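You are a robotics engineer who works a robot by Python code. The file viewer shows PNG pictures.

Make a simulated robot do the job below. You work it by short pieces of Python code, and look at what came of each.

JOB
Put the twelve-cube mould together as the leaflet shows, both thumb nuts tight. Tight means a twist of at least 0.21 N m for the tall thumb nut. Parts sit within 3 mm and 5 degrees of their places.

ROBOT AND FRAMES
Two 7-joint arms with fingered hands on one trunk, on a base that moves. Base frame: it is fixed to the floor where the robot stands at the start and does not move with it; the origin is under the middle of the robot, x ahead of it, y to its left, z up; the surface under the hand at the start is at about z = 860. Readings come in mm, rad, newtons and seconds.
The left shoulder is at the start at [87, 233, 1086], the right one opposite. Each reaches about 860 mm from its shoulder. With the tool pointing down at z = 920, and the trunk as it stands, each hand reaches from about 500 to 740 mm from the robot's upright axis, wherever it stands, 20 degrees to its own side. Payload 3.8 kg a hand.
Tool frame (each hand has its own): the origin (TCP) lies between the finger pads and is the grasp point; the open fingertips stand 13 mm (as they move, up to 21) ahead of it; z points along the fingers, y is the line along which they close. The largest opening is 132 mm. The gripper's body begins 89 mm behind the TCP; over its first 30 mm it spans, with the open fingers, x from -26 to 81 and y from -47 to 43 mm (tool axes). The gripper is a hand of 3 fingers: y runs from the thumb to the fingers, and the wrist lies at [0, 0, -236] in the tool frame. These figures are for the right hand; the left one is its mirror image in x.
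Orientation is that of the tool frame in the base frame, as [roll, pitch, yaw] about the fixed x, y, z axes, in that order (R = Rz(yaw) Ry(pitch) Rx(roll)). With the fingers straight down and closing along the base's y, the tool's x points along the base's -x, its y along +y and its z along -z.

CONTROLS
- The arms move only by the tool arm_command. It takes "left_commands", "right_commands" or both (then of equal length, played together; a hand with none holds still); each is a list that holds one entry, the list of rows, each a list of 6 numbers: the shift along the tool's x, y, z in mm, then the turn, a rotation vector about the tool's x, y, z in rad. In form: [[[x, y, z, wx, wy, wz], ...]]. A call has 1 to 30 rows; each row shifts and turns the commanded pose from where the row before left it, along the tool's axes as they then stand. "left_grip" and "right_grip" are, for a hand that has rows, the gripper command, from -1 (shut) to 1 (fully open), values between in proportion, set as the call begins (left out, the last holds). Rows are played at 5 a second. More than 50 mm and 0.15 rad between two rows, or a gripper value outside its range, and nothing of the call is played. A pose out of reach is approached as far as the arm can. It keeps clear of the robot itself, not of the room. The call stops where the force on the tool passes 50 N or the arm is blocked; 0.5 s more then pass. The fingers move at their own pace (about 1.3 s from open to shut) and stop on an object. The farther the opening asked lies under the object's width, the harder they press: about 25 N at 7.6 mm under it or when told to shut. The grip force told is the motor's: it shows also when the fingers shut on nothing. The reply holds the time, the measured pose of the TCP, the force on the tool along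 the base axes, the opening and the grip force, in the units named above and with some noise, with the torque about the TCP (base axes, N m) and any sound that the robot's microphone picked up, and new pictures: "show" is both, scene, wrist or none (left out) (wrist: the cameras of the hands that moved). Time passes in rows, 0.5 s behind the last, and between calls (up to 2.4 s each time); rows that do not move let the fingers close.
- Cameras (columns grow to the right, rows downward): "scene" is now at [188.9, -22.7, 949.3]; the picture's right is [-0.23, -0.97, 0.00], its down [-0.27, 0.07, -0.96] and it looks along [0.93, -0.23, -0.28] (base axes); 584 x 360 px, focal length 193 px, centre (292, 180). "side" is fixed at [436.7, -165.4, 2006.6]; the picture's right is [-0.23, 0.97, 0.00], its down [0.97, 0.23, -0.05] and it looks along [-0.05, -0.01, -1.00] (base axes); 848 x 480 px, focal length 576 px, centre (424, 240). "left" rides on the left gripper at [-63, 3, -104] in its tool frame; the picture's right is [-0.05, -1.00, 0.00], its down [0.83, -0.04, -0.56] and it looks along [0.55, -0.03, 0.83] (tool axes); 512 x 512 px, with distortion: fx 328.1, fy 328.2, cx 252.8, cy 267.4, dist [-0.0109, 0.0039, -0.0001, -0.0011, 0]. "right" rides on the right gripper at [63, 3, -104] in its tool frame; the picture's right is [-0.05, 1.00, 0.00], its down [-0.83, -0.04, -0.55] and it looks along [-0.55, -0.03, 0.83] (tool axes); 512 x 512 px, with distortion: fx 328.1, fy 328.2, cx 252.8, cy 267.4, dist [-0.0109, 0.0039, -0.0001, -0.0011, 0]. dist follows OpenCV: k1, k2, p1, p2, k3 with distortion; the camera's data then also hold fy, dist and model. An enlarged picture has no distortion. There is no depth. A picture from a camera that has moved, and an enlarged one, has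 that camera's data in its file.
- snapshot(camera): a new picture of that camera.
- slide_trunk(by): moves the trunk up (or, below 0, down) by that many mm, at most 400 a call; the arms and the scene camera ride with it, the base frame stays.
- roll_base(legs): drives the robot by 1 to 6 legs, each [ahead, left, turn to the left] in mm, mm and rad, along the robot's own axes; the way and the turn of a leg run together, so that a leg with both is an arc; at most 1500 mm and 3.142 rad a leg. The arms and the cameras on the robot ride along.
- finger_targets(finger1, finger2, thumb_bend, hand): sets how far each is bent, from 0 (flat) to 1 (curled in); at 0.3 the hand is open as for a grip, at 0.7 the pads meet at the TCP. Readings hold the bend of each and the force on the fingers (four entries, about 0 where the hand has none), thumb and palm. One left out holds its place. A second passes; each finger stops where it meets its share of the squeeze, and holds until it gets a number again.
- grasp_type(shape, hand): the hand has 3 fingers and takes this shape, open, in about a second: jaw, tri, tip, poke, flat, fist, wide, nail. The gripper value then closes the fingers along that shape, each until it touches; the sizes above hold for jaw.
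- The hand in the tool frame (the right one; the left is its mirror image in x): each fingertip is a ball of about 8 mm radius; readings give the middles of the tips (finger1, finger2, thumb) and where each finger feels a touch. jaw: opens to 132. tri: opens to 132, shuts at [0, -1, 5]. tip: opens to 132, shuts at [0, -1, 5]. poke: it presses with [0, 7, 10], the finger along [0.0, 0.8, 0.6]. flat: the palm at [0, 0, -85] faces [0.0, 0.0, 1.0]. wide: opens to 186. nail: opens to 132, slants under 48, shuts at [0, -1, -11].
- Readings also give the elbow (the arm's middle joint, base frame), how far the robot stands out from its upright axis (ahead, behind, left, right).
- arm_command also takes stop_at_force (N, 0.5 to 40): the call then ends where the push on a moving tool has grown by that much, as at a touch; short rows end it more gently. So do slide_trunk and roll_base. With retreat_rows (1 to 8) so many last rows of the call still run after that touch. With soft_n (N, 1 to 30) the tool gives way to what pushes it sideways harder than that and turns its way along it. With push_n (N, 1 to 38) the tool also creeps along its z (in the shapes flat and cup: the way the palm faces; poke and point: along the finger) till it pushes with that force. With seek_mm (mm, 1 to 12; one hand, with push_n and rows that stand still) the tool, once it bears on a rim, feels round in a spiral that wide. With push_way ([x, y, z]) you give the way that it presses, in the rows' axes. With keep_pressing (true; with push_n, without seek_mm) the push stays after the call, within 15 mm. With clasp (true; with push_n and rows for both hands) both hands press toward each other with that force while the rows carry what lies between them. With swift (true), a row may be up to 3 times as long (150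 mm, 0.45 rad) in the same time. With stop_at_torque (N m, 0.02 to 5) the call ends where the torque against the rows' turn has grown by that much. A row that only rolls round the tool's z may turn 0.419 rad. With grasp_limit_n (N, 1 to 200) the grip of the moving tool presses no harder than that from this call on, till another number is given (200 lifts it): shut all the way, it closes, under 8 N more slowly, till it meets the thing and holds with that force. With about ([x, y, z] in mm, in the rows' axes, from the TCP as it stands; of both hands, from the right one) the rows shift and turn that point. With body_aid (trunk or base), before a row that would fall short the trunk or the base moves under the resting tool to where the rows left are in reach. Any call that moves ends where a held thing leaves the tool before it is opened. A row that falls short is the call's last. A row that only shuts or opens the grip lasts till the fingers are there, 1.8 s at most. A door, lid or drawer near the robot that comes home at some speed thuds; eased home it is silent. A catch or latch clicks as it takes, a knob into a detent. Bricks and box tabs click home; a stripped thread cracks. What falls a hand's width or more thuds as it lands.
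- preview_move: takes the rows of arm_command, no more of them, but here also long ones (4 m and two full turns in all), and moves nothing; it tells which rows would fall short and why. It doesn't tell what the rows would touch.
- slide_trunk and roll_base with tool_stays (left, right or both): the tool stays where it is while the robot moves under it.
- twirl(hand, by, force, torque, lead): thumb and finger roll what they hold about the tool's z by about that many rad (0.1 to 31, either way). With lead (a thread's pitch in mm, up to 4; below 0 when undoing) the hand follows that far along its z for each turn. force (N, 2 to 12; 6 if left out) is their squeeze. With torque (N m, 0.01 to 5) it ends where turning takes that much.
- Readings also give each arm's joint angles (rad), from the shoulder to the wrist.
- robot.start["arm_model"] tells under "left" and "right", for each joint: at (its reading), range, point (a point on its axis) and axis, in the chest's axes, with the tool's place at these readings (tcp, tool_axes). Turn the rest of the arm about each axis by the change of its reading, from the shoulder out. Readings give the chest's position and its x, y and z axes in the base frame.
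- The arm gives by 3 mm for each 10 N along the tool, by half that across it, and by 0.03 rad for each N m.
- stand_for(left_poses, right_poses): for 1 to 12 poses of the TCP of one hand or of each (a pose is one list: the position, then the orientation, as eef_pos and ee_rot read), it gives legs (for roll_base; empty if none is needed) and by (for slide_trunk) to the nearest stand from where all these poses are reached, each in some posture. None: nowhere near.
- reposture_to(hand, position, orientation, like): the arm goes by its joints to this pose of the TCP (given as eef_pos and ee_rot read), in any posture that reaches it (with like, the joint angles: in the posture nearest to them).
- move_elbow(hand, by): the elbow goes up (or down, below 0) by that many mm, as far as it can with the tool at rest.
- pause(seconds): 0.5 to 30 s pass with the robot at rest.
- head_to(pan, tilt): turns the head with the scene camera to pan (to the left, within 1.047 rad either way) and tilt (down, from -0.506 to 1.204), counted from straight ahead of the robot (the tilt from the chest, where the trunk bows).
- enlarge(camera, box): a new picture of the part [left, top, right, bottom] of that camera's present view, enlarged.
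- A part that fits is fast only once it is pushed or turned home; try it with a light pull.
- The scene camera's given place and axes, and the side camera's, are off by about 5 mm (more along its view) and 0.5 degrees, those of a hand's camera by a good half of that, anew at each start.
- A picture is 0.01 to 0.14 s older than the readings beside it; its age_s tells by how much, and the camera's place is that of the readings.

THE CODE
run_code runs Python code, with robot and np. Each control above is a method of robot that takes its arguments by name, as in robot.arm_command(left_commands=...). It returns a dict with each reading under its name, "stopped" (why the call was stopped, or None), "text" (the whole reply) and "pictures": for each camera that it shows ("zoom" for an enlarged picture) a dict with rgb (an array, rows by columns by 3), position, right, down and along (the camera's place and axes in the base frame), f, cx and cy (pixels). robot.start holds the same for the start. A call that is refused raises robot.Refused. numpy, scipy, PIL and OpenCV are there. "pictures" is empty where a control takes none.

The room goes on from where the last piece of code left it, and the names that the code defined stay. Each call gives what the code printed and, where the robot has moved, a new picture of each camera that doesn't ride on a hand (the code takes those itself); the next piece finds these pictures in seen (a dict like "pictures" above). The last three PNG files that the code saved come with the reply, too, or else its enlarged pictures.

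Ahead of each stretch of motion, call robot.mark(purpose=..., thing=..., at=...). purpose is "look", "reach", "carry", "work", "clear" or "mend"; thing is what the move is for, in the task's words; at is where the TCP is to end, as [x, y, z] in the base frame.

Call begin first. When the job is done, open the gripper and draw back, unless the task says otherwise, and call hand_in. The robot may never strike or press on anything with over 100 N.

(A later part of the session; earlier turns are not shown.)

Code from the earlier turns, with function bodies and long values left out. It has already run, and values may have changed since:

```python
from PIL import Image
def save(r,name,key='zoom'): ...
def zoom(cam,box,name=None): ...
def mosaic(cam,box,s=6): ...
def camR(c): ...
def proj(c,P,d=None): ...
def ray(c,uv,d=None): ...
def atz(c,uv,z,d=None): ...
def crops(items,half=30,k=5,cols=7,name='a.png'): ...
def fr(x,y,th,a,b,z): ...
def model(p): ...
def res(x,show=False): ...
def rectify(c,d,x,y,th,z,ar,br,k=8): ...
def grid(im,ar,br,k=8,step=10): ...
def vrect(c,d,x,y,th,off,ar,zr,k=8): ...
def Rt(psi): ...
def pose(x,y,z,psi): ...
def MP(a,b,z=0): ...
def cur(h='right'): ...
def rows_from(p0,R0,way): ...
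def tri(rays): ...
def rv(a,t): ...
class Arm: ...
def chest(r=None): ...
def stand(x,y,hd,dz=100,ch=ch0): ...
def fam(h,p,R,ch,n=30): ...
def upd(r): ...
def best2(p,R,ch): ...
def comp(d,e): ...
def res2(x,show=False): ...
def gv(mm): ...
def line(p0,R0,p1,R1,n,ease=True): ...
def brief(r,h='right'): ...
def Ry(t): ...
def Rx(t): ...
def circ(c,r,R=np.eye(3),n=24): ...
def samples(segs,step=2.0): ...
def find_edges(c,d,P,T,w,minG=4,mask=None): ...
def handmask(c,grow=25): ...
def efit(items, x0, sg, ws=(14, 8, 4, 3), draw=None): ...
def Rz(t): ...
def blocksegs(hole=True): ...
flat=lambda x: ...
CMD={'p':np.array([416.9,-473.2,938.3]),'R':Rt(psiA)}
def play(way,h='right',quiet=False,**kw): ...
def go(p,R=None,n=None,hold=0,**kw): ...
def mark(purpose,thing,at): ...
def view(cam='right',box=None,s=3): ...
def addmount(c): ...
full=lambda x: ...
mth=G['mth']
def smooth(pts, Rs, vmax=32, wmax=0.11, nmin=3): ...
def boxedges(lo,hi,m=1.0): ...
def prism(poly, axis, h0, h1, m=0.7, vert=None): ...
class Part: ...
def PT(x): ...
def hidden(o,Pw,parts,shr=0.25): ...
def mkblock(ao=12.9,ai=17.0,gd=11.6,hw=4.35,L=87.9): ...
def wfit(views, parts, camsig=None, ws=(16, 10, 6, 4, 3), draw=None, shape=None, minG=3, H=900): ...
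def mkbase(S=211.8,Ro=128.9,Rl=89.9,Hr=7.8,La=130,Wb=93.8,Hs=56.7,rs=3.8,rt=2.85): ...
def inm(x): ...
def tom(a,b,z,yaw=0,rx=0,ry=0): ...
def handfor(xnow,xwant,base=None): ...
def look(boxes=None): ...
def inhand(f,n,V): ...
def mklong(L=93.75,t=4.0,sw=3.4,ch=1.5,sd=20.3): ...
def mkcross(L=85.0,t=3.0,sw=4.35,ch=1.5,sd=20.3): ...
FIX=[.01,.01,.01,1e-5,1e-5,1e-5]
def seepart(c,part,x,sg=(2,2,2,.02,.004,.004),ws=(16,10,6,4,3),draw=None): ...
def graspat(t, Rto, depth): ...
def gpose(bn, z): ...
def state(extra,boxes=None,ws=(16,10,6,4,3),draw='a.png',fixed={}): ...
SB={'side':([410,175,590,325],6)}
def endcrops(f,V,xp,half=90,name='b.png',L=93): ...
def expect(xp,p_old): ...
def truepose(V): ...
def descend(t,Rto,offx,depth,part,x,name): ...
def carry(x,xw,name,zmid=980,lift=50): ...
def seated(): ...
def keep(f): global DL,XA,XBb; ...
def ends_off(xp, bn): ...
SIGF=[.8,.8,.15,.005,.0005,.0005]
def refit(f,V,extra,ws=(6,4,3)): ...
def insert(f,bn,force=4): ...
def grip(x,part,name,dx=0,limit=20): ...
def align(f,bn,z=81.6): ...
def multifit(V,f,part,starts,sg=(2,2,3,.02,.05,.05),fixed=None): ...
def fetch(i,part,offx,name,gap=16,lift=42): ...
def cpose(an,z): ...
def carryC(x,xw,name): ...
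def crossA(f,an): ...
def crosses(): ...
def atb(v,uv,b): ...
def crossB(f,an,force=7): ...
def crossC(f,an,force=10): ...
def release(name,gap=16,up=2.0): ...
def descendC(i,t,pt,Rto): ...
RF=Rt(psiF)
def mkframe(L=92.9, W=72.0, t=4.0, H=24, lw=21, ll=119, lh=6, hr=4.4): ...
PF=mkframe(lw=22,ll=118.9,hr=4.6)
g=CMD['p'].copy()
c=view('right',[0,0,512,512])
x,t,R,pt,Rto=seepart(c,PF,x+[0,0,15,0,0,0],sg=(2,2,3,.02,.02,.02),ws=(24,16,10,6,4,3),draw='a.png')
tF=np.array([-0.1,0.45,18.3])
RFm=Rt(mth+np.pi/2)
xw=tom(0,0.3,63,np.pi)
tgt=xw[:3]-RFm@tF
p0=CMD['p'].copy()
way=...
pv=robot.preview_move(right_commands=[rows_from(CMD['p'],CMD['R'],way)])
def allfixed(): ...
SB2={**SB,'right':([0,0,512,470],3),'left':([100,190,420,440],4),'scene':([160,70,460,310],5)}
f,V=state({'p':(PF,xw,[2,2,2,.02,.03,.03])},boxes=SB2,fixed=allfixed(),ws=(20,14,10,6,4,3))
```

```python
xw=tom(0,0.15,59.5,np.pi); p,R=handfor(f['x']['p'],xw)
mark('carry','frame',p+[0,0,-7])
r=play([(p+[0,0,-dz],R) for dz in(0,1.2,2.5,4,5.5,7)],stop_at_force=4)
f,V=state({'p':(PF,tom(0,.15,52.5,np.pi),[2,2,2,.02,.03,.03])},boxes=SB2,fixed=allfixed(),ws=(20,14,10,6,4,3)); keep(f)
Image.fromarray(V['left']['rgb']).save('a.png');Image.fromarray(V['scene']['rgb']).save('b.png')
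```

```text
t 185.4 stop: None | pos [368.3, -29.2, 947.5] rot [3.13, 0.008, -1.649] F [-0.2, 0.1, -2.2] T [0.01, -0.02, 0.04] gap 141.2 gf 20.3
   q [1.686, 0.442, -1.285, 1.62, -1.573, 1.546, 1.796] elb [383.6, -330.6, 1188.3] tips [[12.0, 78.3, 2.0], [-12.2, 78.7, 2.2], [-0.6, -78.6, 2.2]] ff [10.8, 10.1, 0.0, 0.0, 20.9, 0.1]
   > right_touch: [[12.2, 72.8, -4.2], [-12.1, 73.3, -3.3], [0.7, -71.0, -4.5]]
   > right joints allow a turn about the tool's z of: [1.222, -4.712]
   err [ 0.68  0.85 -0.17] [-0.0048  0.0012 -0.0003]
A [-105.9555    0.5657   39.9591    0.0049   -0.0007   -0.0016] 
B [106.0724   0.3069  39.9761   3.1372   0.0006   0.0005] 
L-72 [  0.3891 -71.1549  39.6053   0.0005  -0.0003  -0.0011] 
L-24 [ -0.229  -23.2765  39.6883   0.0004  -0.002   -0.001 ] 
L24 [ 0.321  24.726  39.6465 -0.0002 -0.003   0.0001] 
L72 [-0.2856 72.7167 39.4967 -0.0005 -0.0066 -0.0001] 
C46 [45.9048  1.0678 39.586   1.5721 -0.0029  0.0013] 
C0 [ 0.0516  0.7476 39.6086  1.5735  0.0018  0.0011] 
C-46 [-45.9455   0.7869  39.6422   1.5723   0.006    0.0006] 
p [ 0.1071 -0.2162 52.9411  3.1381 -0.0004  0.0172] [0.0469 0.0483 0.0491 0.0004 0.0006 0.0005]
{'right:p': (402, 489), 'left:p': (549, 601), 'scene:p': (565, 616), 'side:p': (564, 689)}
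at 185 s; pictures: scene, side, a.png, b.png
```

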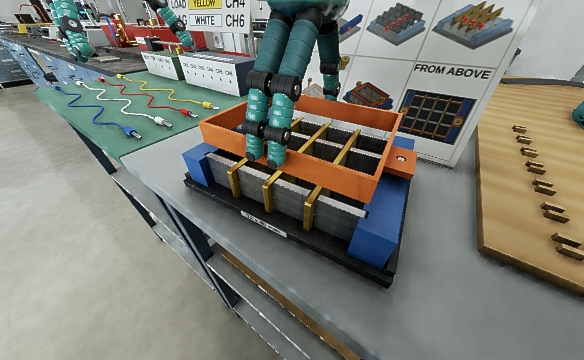

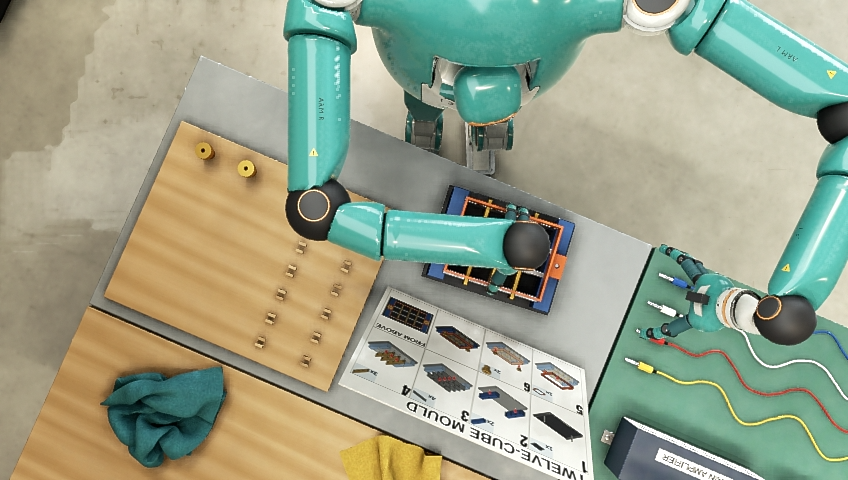

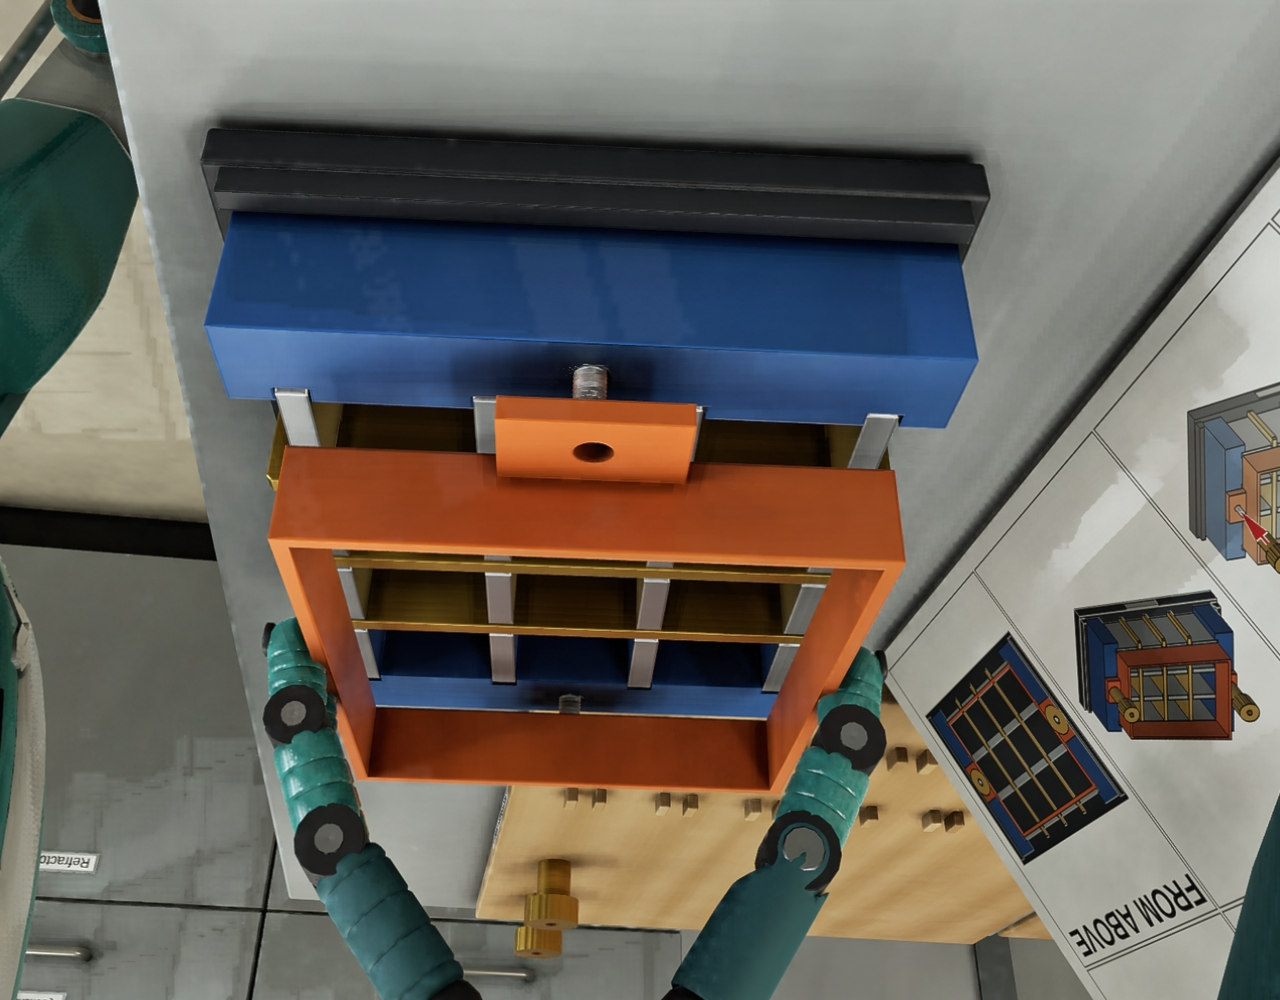

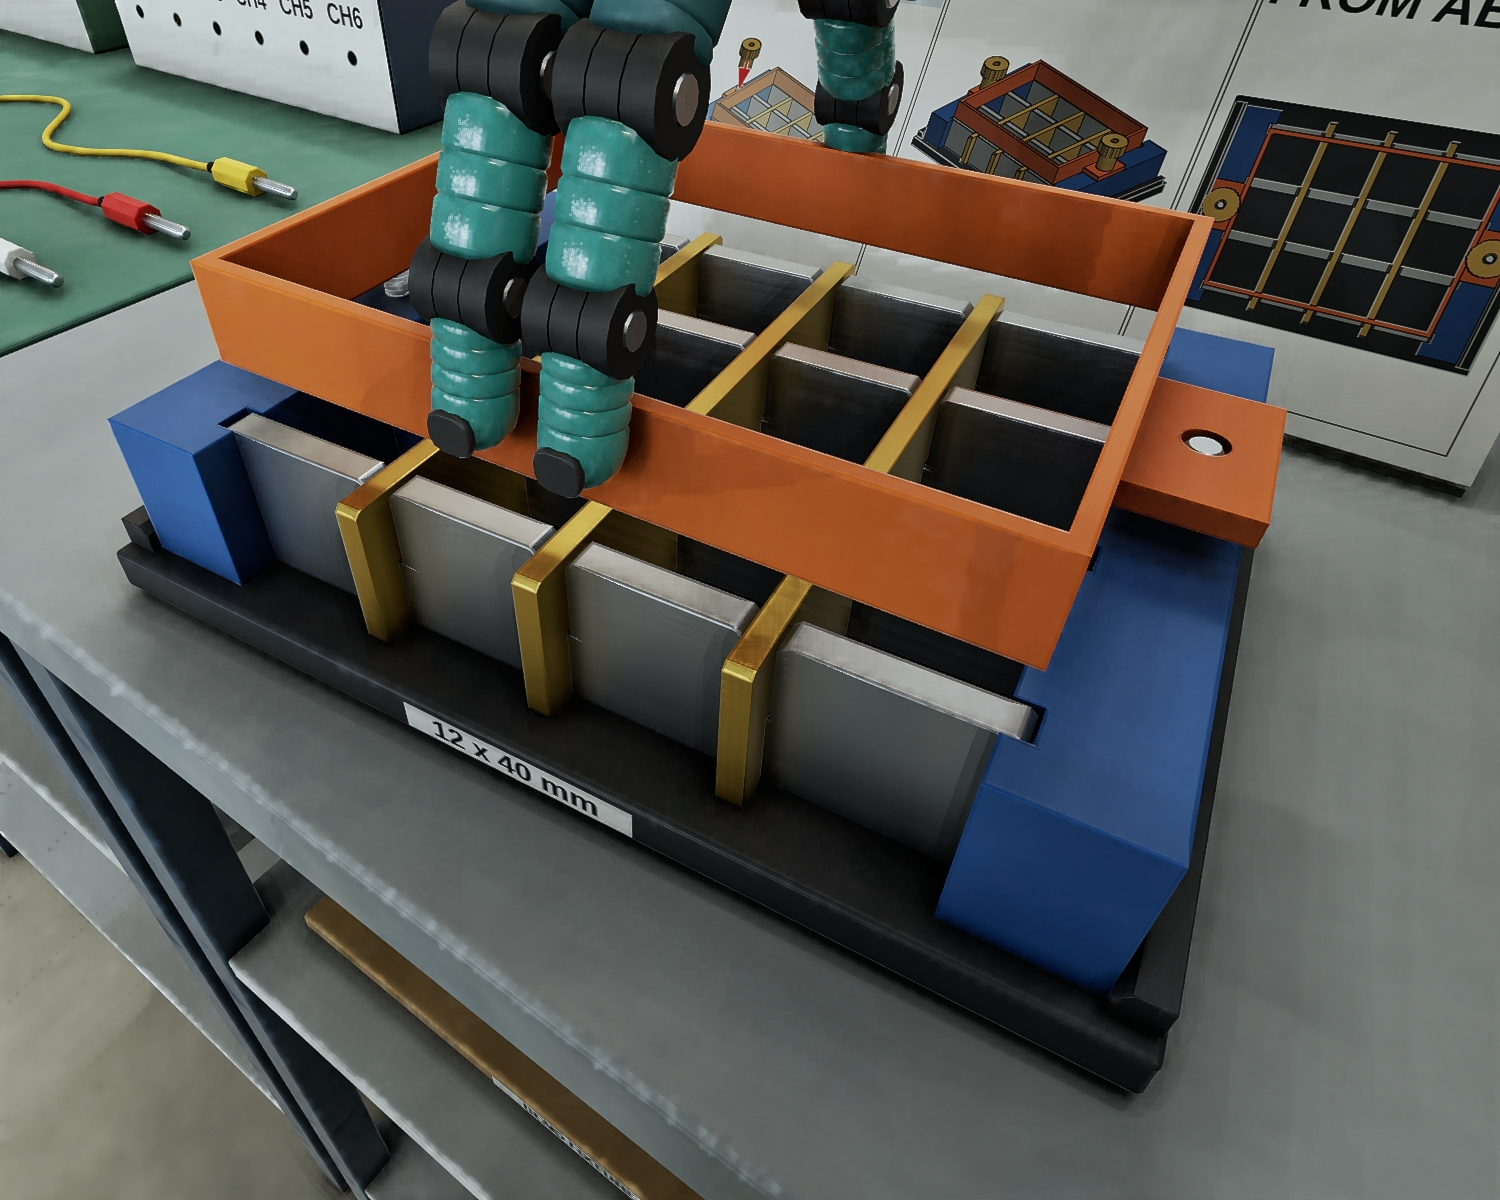

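```python
xp=f['x']['p'].copy(); xp[5]=0.004; xw=tom(0,0.25,52.3,np.pi); p,R=handfor(xp,xw)
mark('carry','frame',p+[0,0,-12.6])
r=play([(p+[0,0,-dz],R) for dz in(0,2,5,8,10.5,12.5,14,15)],stop_at_force=6)
CMD['p']=np.r_[p[:2],CMD['p'][2]]; CMD['R']=R
f,V=state({'p':(PF,tom(0,.15,39.8,np.pi),[2,2,2,.02,.03,.03])},boxes=SB2,fixed=allfixed(),ws=(20,14,10,6,4,3)); keep(f)
Image.fromarray(V['left']['rgb']).save('a.png');Image.fromarray(V['scene']['rgb']).save('b.png')
```

```text
t 187.2 stop: None | pos [366.6, -29.4, 933.8] rot [3.131, 0.008, -1.649] F [-0.3, -0.4, 1.9] T [0.01, 0.0, 0.03] gap 141.2 gf 20.1
   q [1.667, 0.433, -1.3, 1.616, -1.593, 1.529, 1.794] elb [385.1, -328.1, 1181.7] tips [[12.0, 78.3, 2.0], [-12.2, 78.7, 2.2], [-0.6, -78.6, 2.2]] ff [11.1, 9.8, 0.0, 0.0, 20.7, 0.1]
   > right_touch: [[11.9, 72.5, -3.8], [-12.3, 73.2, -3.8], [-0.2, -71.0, -6.3]]
   > right joints allow a turn about the tool's z of: [1.222, -4.712]
   err [-0.55  0.64  1.77] [-0.0008  0.0003 -0.0039]
A [-105.9326    0.6257   40.1146    0.0053   -0.0006   -0.0016] 
B [106.1254   0.3059  40.0368   3.1372   0.0006   0.0006] 
L-72 [  0.3752 -71.1561  39.6347   0.0006  -0.0031  -0.0008] 
L-24 [ -0.1339 -23.2856  39.6999   0.0005  -0.0025  -0.0011] 
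L24 [ 0.3412 24.7535 39.6453 -0.0001 -0.0025  0.0001] 
L72 [-0.3197 72.5791 39.3846 -0.0007  0.0002 -0.0001] 
C46 [45.9244  1.0775 39.6059  1.5717 -0.0042  0.0017] 
C0 [ 0.0881  0.6237 39.635   1.5733  0.0005  0.0012] 
C-46 [-45.9442   0.7877  39.695    1.5724   0.0063   0.0007] 
p [-0.2027  0.1632 39.9193  3.1389  0.0001 -0.0004] [0.0447 0.0437 0.0468 0.0004 0.0006 0.0005]
{'right:p': (373, 489), 'left:p': (507, 574), 'scene:p': (588, 640), 'side:p': (569, 687)}
at 187 s; pictures: scene, side, a.png, b.png
```

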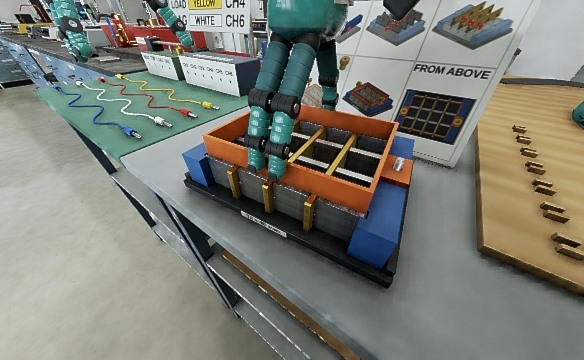

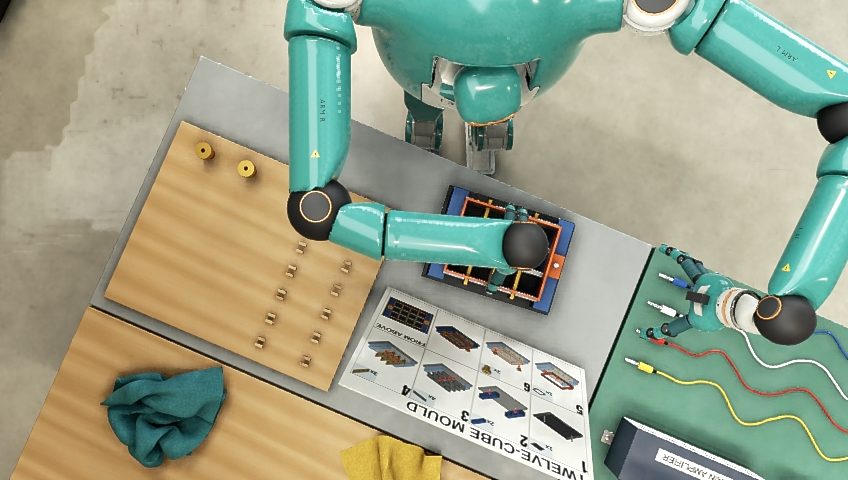

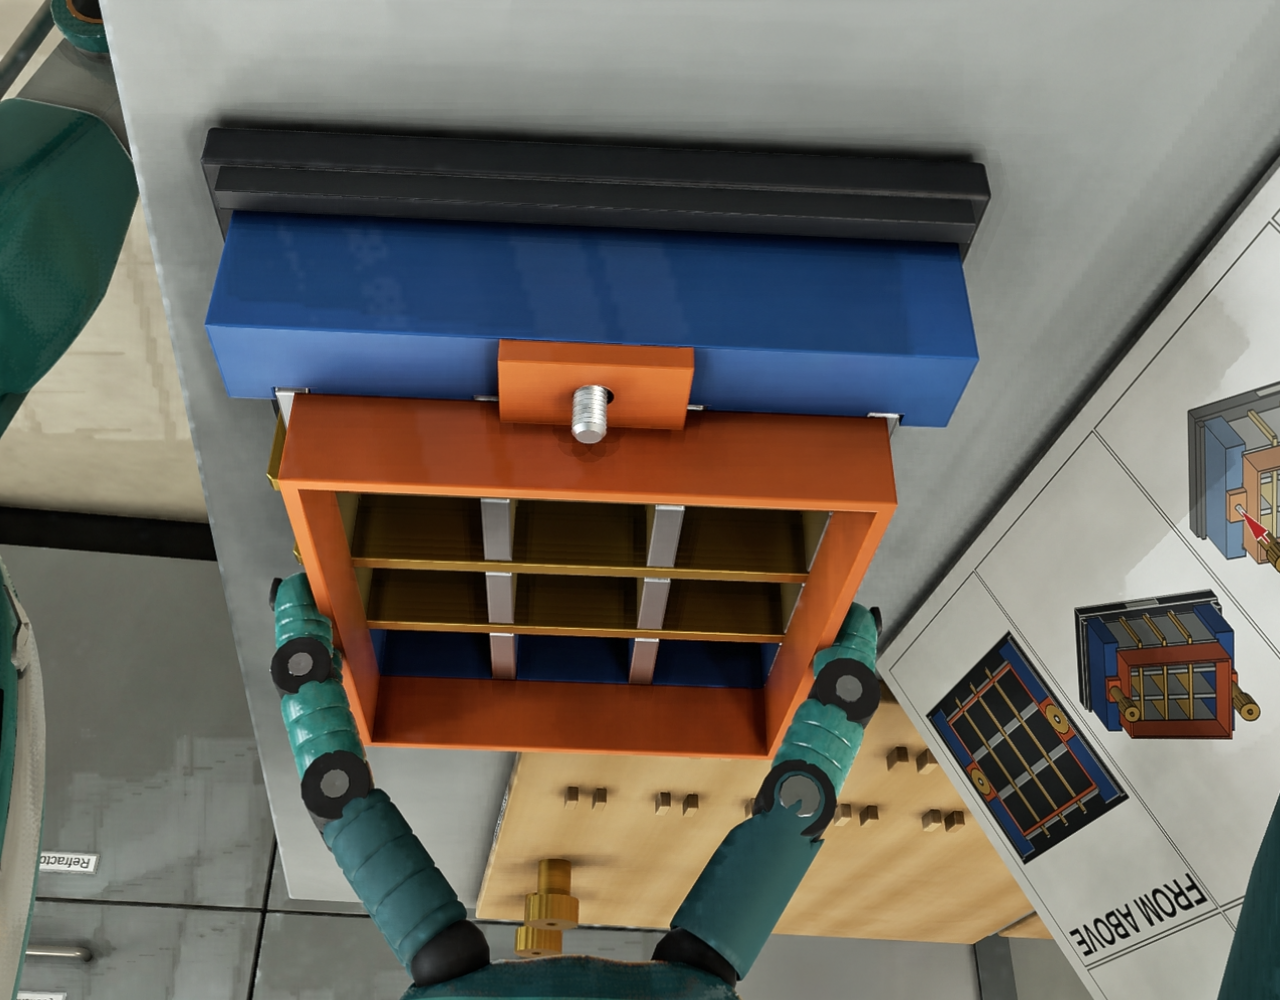

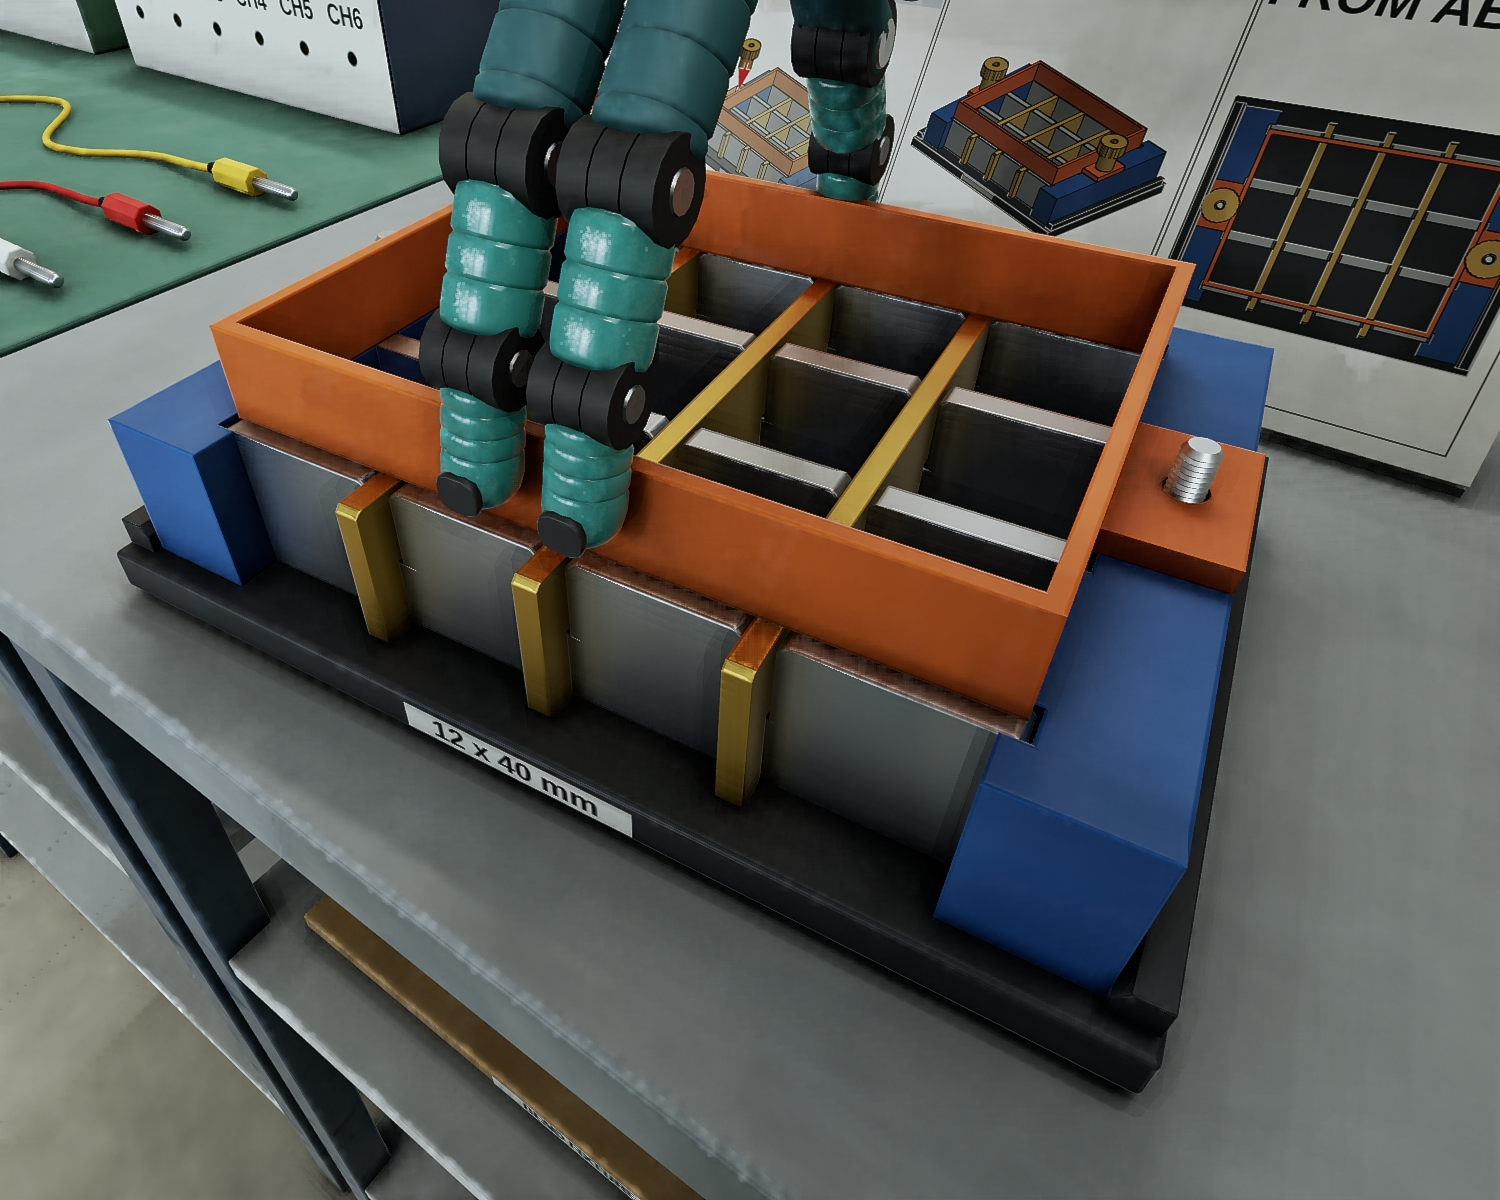

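```python
import inspect
XF=f['x']['p'].copy(); print(inm(XF))
s=robot.snapshot(camera='side')['pictures']['side']; Image.fromarray(s['rgb']).resize((1272,720)).save('a.png')
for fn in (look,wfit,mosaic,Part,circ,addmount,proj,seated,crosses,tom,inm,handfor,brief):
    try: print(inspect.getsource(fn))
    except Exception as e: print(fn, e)
print(SB2, SIGF, FIX)
```

```text
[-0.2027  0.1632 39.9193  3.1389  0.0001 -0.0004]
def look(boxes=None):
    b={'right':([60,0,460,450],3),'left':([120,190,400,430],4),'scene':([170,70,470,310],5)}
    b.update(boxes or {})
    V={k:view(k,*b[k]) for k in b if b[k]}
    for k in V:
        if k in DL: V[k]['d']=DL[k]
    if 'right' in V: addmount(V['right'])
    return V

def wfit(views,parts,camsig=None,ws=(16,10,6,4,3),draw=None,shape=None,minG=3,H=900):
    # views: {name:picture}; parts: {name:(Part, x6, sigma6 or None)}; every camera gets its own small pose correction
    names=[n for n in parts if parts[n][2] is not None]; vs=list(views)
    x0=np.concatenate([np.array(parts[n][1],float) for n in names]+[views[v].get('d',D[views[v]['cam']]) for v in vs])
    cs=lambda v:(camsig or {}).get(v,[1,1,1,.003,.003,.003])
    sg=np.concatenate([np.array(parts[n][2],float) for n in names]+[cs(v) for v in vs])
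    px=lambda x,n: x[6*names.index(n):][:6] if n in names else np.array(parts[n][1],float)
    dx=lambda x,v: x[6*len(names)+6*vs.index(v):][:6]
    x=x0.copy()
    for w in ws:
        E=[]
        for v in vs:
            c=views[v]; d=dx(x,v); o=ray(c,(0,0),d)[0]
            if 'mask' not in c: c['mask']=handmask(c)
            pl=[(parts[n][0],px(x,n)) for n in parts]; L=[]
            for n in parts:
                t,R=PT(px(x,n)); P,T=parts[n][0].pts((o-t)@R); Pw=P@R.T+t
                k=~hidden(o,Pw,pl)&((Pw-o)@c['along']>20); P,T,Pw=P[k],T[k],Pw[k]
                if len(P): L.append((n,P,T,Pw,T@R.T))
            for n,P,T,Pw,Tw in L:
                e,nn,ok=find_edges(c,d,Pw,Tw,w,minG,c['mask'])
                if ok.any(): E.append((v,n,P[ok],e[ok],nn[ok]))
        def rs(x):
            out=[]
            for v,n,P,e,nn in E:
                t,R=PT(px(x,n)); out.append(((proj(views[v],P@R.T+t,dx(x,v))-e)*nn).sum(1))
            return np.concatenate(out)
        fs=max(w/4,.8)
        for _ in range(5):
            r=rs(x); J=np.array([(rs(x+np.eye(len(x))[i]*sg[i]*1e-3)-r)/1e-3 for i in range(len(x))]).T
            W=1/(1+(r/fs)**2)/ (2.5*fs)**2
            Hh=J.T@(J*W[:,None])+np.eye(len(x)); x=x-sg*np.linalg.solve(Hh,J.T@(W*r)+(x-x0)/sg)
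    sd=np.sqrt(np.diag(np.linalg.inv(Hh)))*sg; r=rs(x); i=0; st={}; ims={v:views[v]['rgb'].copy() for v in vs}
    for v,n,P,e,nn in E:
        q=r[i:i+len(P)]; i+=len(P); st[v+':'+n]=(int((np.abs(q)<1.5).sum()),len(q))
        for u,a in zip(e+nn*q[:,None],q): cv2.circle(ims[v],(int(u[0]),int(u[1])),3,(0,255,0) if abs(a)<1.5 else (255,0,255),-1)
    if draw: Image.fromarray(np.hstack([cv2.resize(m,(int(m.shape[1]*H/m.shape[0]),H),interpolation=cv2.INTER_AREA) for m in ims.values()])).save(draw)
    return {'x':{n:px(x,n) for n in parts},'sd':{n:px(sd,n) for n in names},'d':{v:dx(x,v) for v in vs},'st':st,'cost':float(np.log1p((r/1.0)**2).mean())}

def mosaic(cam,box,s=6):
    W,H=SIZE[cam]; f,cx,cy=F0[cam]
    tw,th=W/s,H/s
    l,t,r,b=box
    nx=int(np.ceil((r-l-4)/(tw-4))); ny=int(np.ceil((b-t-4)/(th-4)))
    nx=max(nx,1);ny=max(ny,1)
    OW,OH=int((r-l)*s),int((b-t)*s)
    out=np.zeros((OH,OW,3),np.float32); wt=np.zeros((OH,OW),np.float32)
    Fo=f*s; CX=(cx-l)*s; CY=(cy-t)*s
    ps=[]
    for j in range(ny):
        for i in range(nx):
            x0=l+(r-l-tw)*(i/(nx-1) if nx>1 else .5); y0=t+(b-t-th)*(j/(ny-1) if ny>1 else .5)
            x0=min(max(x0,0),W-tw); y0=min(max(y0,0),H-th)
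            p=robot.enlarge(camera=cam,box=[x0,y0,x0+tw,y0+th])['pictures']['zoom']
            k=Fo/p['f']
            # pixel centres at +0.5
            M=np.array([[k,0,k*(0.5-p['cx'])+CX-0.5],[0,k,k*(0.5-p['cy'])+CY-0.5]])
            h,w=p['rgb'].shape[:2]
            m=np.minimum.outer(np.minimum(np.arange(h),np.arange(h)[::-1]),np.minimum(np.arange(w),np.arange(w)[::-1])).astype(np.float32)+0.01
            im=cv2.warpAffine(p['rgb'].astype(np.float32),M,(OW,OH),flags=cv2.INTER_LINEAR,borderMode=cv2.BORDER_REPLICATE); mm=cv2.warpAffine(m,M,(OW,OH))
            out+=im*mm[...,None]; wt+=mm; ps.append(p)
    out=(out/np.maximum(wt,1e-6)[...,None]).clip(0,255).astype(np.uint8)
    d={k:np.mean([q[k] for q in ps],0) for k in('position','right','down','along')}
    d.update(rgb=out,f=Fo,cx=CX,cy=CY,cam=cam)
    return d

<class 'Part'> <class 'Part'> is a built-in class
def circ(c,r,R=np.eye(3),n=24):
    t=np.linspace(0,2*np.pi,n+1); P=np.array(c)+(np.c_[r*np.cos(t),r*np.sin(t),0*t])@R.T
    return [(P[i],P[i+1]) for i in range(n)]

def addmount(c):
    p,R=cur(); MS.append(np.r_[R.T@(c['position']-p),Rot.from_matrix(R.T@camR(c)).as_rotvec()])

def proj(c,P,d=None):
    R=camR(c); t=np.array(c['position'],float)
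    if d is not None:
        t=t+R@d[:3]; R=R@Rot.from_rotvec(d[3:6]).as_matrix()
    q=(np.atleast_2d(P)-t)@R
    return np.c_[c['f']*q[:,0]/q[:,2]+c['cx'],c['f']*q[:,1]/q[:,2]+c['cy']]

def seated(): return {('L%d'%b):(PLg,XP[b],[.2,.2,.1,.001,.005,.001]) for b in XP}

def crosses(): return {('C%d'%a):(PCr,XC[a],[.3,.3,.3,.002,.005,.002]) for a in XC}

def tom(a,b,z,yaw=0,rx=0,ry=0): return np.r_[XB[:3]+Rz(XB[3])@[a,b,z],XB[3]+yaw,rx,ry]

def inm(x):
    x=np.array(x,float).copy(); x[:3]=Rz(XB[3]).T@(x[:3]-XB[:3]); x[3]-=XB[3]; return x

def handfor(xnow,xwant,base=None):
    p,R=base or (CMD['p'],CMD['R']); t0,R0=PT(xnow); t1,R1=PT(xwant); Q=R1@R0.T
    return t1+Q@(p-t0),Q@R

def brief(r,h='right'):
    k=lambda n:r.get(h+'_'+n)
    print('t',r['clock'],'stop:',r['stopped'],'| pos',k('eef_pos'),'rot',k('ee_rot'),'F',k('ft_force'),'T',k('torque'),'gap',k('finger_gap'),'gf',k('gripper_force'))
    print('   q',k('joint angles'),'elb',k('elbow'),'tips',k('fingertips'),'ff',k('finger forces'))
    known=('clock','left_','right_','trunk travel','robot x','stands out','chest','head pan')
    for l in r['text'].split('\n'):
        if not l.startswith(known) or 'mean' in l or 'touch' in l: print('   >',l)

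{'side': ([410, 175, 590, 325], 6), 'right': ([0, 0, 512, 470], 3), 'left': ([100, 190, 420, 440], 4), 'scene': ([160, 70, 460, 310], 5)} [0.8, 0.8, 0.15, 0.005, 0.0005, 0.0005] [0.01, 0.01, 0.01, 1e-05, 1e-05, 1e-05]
at 187 s; pictures: a.png
```

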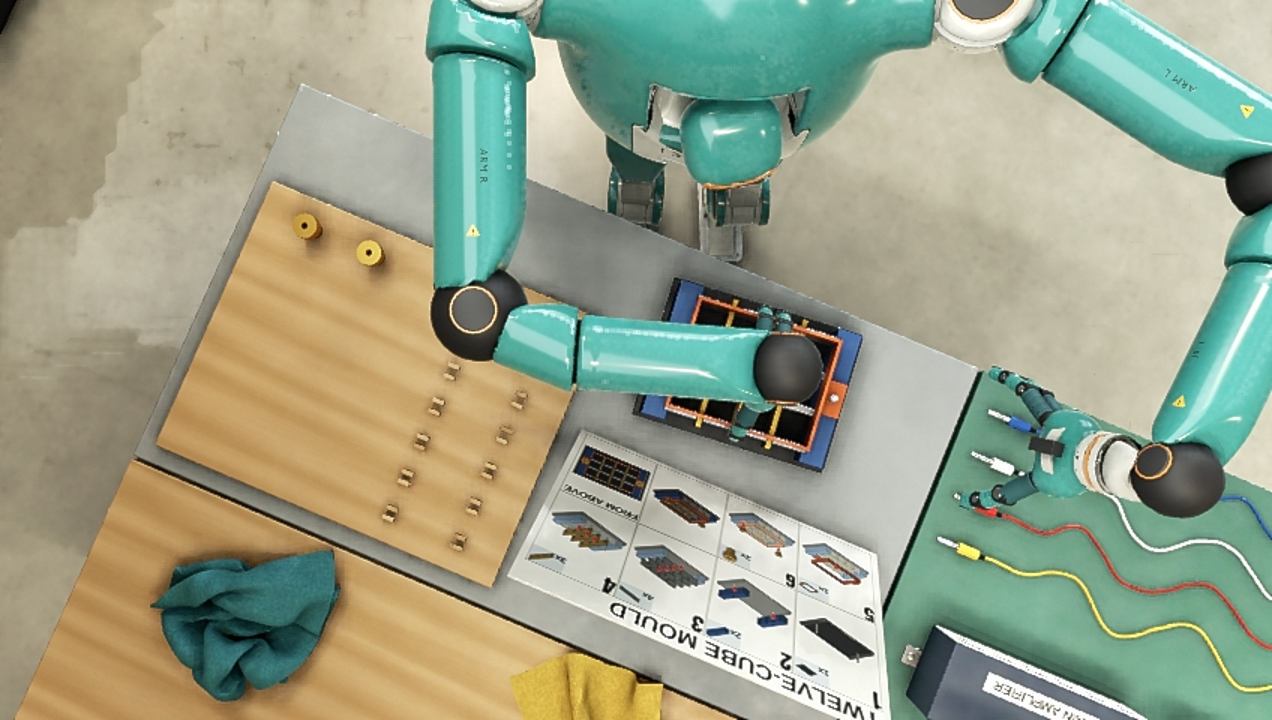

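```python
N2=np.array([324.3,-541.7,909.5]); N1=np.array([308.9,-630.0,909.6])
SL=tom(106,0.2,56.7)[:3]; SR=tom(-106,0.2,56.7)[:3]; print(SL,SR)
def pv(poses):
    rows=rows_from(CMD['p'],CMD['R'],poses); t=robot.preview_move(right_commands=[rows])['text']; print(t[:900]); print('--')
for ps in (3.8,4.635,5.2):
    w=[(np.array([367,-40,990.]),Rt(3.1)),(np.array([345,-300,1000.]),Rt((3.1+ps)/2)),(N2+[0,0,55],Rt(ps)),(N2+[0,0,-10],Rt(ps))]
    print('psi',ps); pv(w)
    w2=w+[(N2+[0,0,90],Rt(ps)),(np.array([355,-250,1020.]),Rt((ps+7.6)/2)),(SL+[0,0,60],Rt(7.6)),(SL+[0,0,20],Rt(7.6))]
    pv(w2)
```

```text
[373.7041  75.3407 933.3929] [ 357.4244 -136.0333  933.3929]
psi 3.8
every row is in reach
right fingertips at the last pose, as now bent (base frame): [[268.0, -599.0, 900.0], [254.0, -580.0, 900.0], [385.0, -493.0, 900.0]]
--
every row is in reach
right fingertips at the last pose, as now bent (base frame): [[382.0, 156.0, 951.0], [405.0, 149.0, 951.0], [354.0, 1.0, 952.0]]
--
psi 4.635
every row is in reach
right fingertips at the last pose, as now bent (base frame): [[329.0, -621.0, 900.0], [305.0, -619.0, 900.0], [330.0, -463.0, 900.0]]
--
every row is in reach
right fingertips at the last pose, as now bent (base frame): [[382.0, 156.0, 951.0], [405.0, 150.0, 951.0], [354.0, 1.0, 952.0]]
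--
psi 5.2
every row is in reach
right fingertips at the last pose, as now bent (base frame): [[371.0, -605.0, 900.0], [350.0, -617.0, 900.0], [287.0, -472.0, 900.0]]
--
every row is in reach
right fingertips at the last pose, as now bent (base frame): [[382.0, 155.0, 951.0], [405.0, 149.0, 951.0], [354.0, 0.0, 952.0]]
--
at 187 s; pictures: scene, side
```

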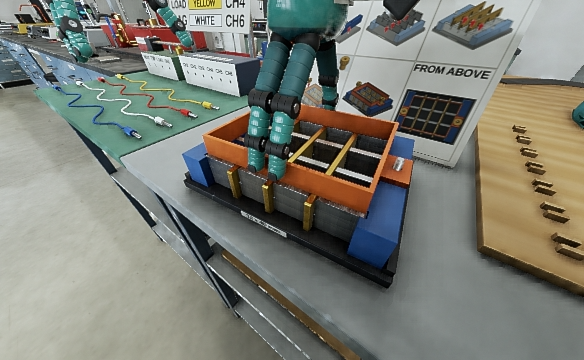

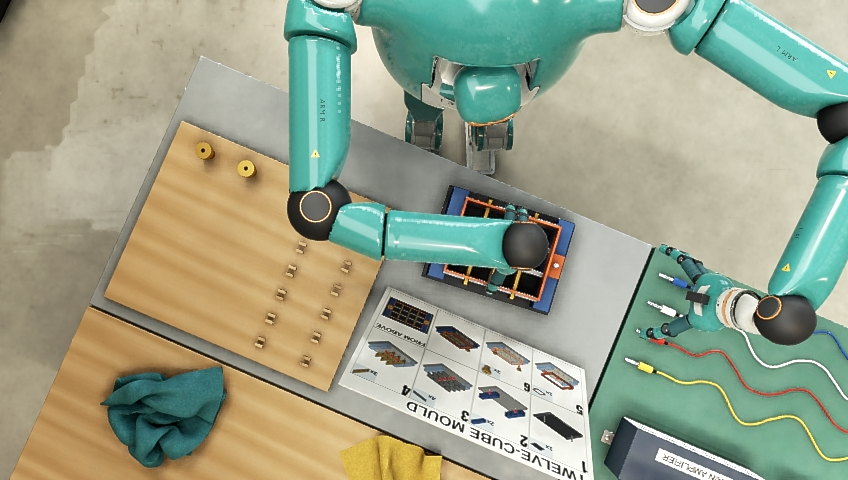

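```python
p0=CMD['p'].copy(); R0=CMD['R']
mark('clear','frame',p0+[0,0,45])
r=play([(p0,R0),(p0+[0,0,4],R0),(p0+[0,0,20],R0),(p0+[0,0,45],R0)],right_grip=0.76)
if r['stopped'] is None:
    PSN=5.2; hov=N2+[0,0,50]
    mark('reach','thumb nut',hov)
    w=smooth([CMD['p'],[362,-110,1000],[345,-330,1005],[328,-500,985],hov],[CMD['R'],Rt(3.4),Rt(4.3),Rt(5.0),Rt(PSN)],vmax=38,wmax=0.128)
    print(len(w)); r=play(w)
    r=upd(robot.grasp_type(shape='tip',hand='right')); brief(r)
    c=view('right',[0,0,512,512],2); addmount(c); Image.fromarray(c['rgb']).save('a.png')
```

```text
t 189.3 stop: None | pos [365.6, -31.1, 978.3] rot [3.13, 0.008, -1.649] F [0.4, -0.7, -0.4] T [0.02, -0.02, 0.01] gap 164.2 gf 0.0
   q [1.73, 0.456, -1.248, 1.623, -1.525, 1.588, 1.801] elb [384.4, -329.0, 1206.2] tips [[11.4, 90.4, -5.5], [-12.6, 90.2, -5.1], [0.1, -91.5, -5.4]] ff [0.1, 0.0, 0.0, 0.0, 0.0, 0.0]
   > right joints allow a turn about the tool's z of: [1.222, -4.712]
   err [-1.55 -1.06  1.27] [-0.0007  0.0013 -0.0039]
17
t 193.3 stop: None | pos [323.3, -541.3, 961.6] rot [3.138, 0.001, 0.488] F [-0.1, -0.4, -0.9] T [0.0, 0.03, 0.03] gap 164.2 gf 0.0
   q [1.098, 2.147, -1.208, 2.328, -1.349, 1.138, -1.391] elb [92.6, -686.9, 1314.3] tips [[11.4, 90.4, -5.5], [-12.6, 90.2, -5.1], [0.1, -91.5, -5.4]] ff [0.0, 0.1, 0.0, 0.1, 0.0, 0.0]
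   > right joints allow a turn about the tool's z of: [4.363, -1.571]
   err [-1.   0.4  2.1] [-0.0036 -0.0008  0.0004]
t 194.2 stop: None | pos [323.3, -541.0, 961.8] rot [3.138, 0.001, 0.488] F [0.0, -0.3, 0.9] T [0.01, -0.02, -0.01] gap 132.1 gf 0.0
   q [1.098, 2.145, -1.208, 2.328, -1.349, 1.14, -1.388] elb [93.7, -687.9, 1315.7] tips [[12.0, 75.1, 5.1], [-11.3, 74.0, 4.7], [-0.7, -74.9, 3.6]] ff [0.0, 0.0, 0.0, 0.1, 0.0, 0.0]
at 194 s; pictures: scene, side, a.png
```

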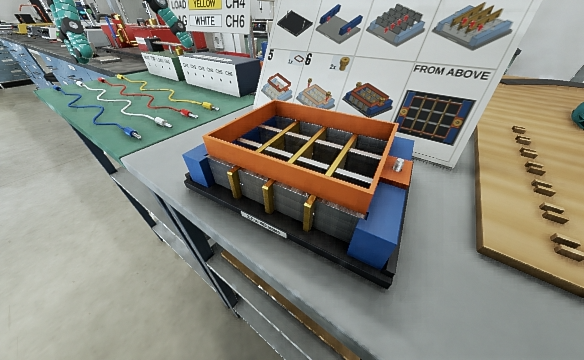

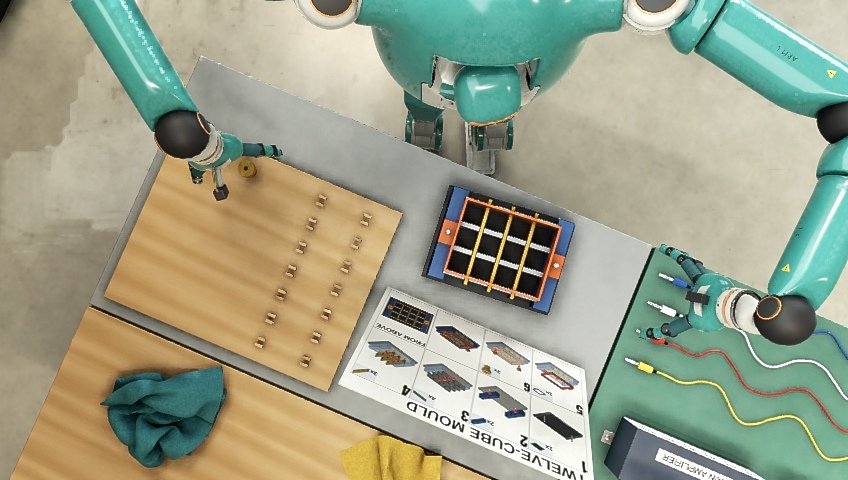

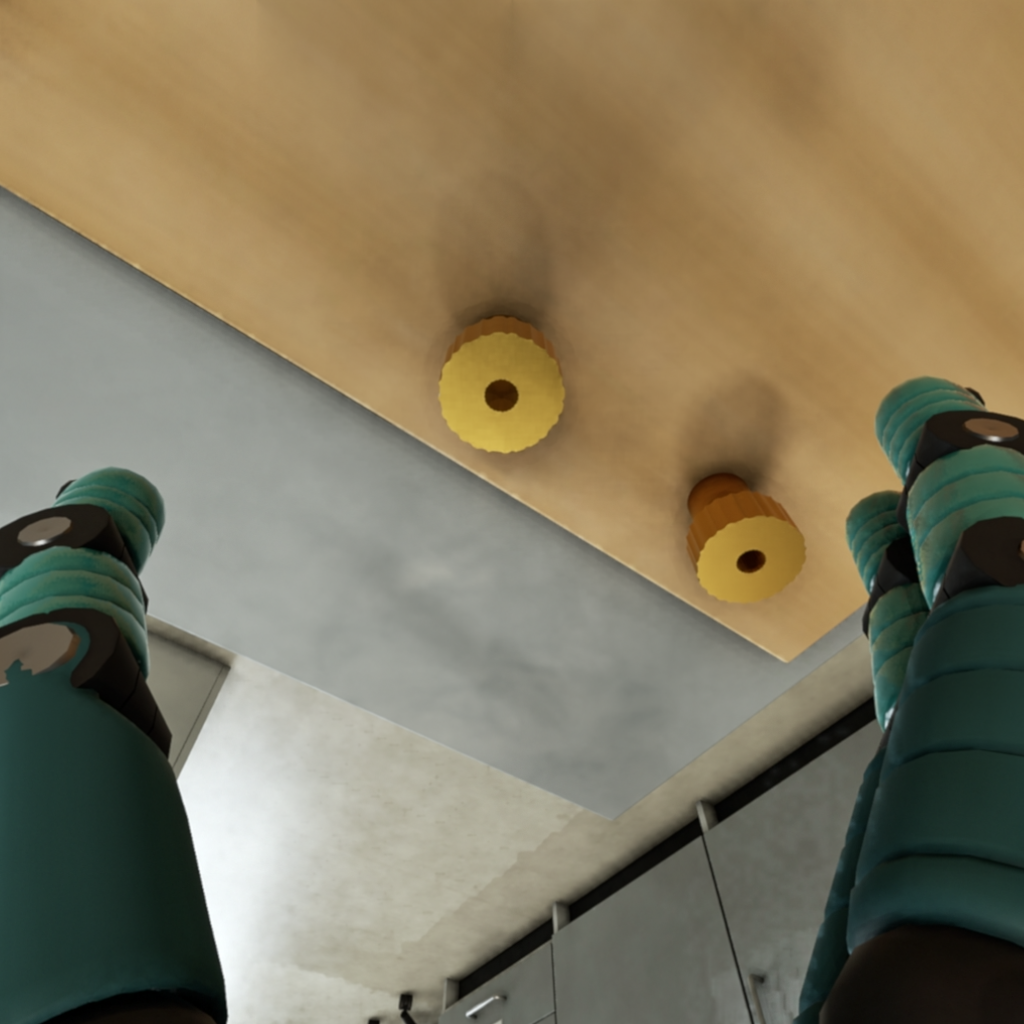

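```python
c1=view('right',[205,145,297,237],10); c2=view('right',[335,220,427,312],10)
Image.fromarray(np.hstack([c1['rgb'],c2['rgb']])).save('a.png')
```

```text
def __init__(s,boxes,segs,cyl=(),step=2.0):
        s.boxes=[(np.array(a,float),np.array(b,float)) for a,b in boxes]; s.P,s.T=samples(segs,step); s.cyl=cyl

at 194 s; pictures: a.png
```

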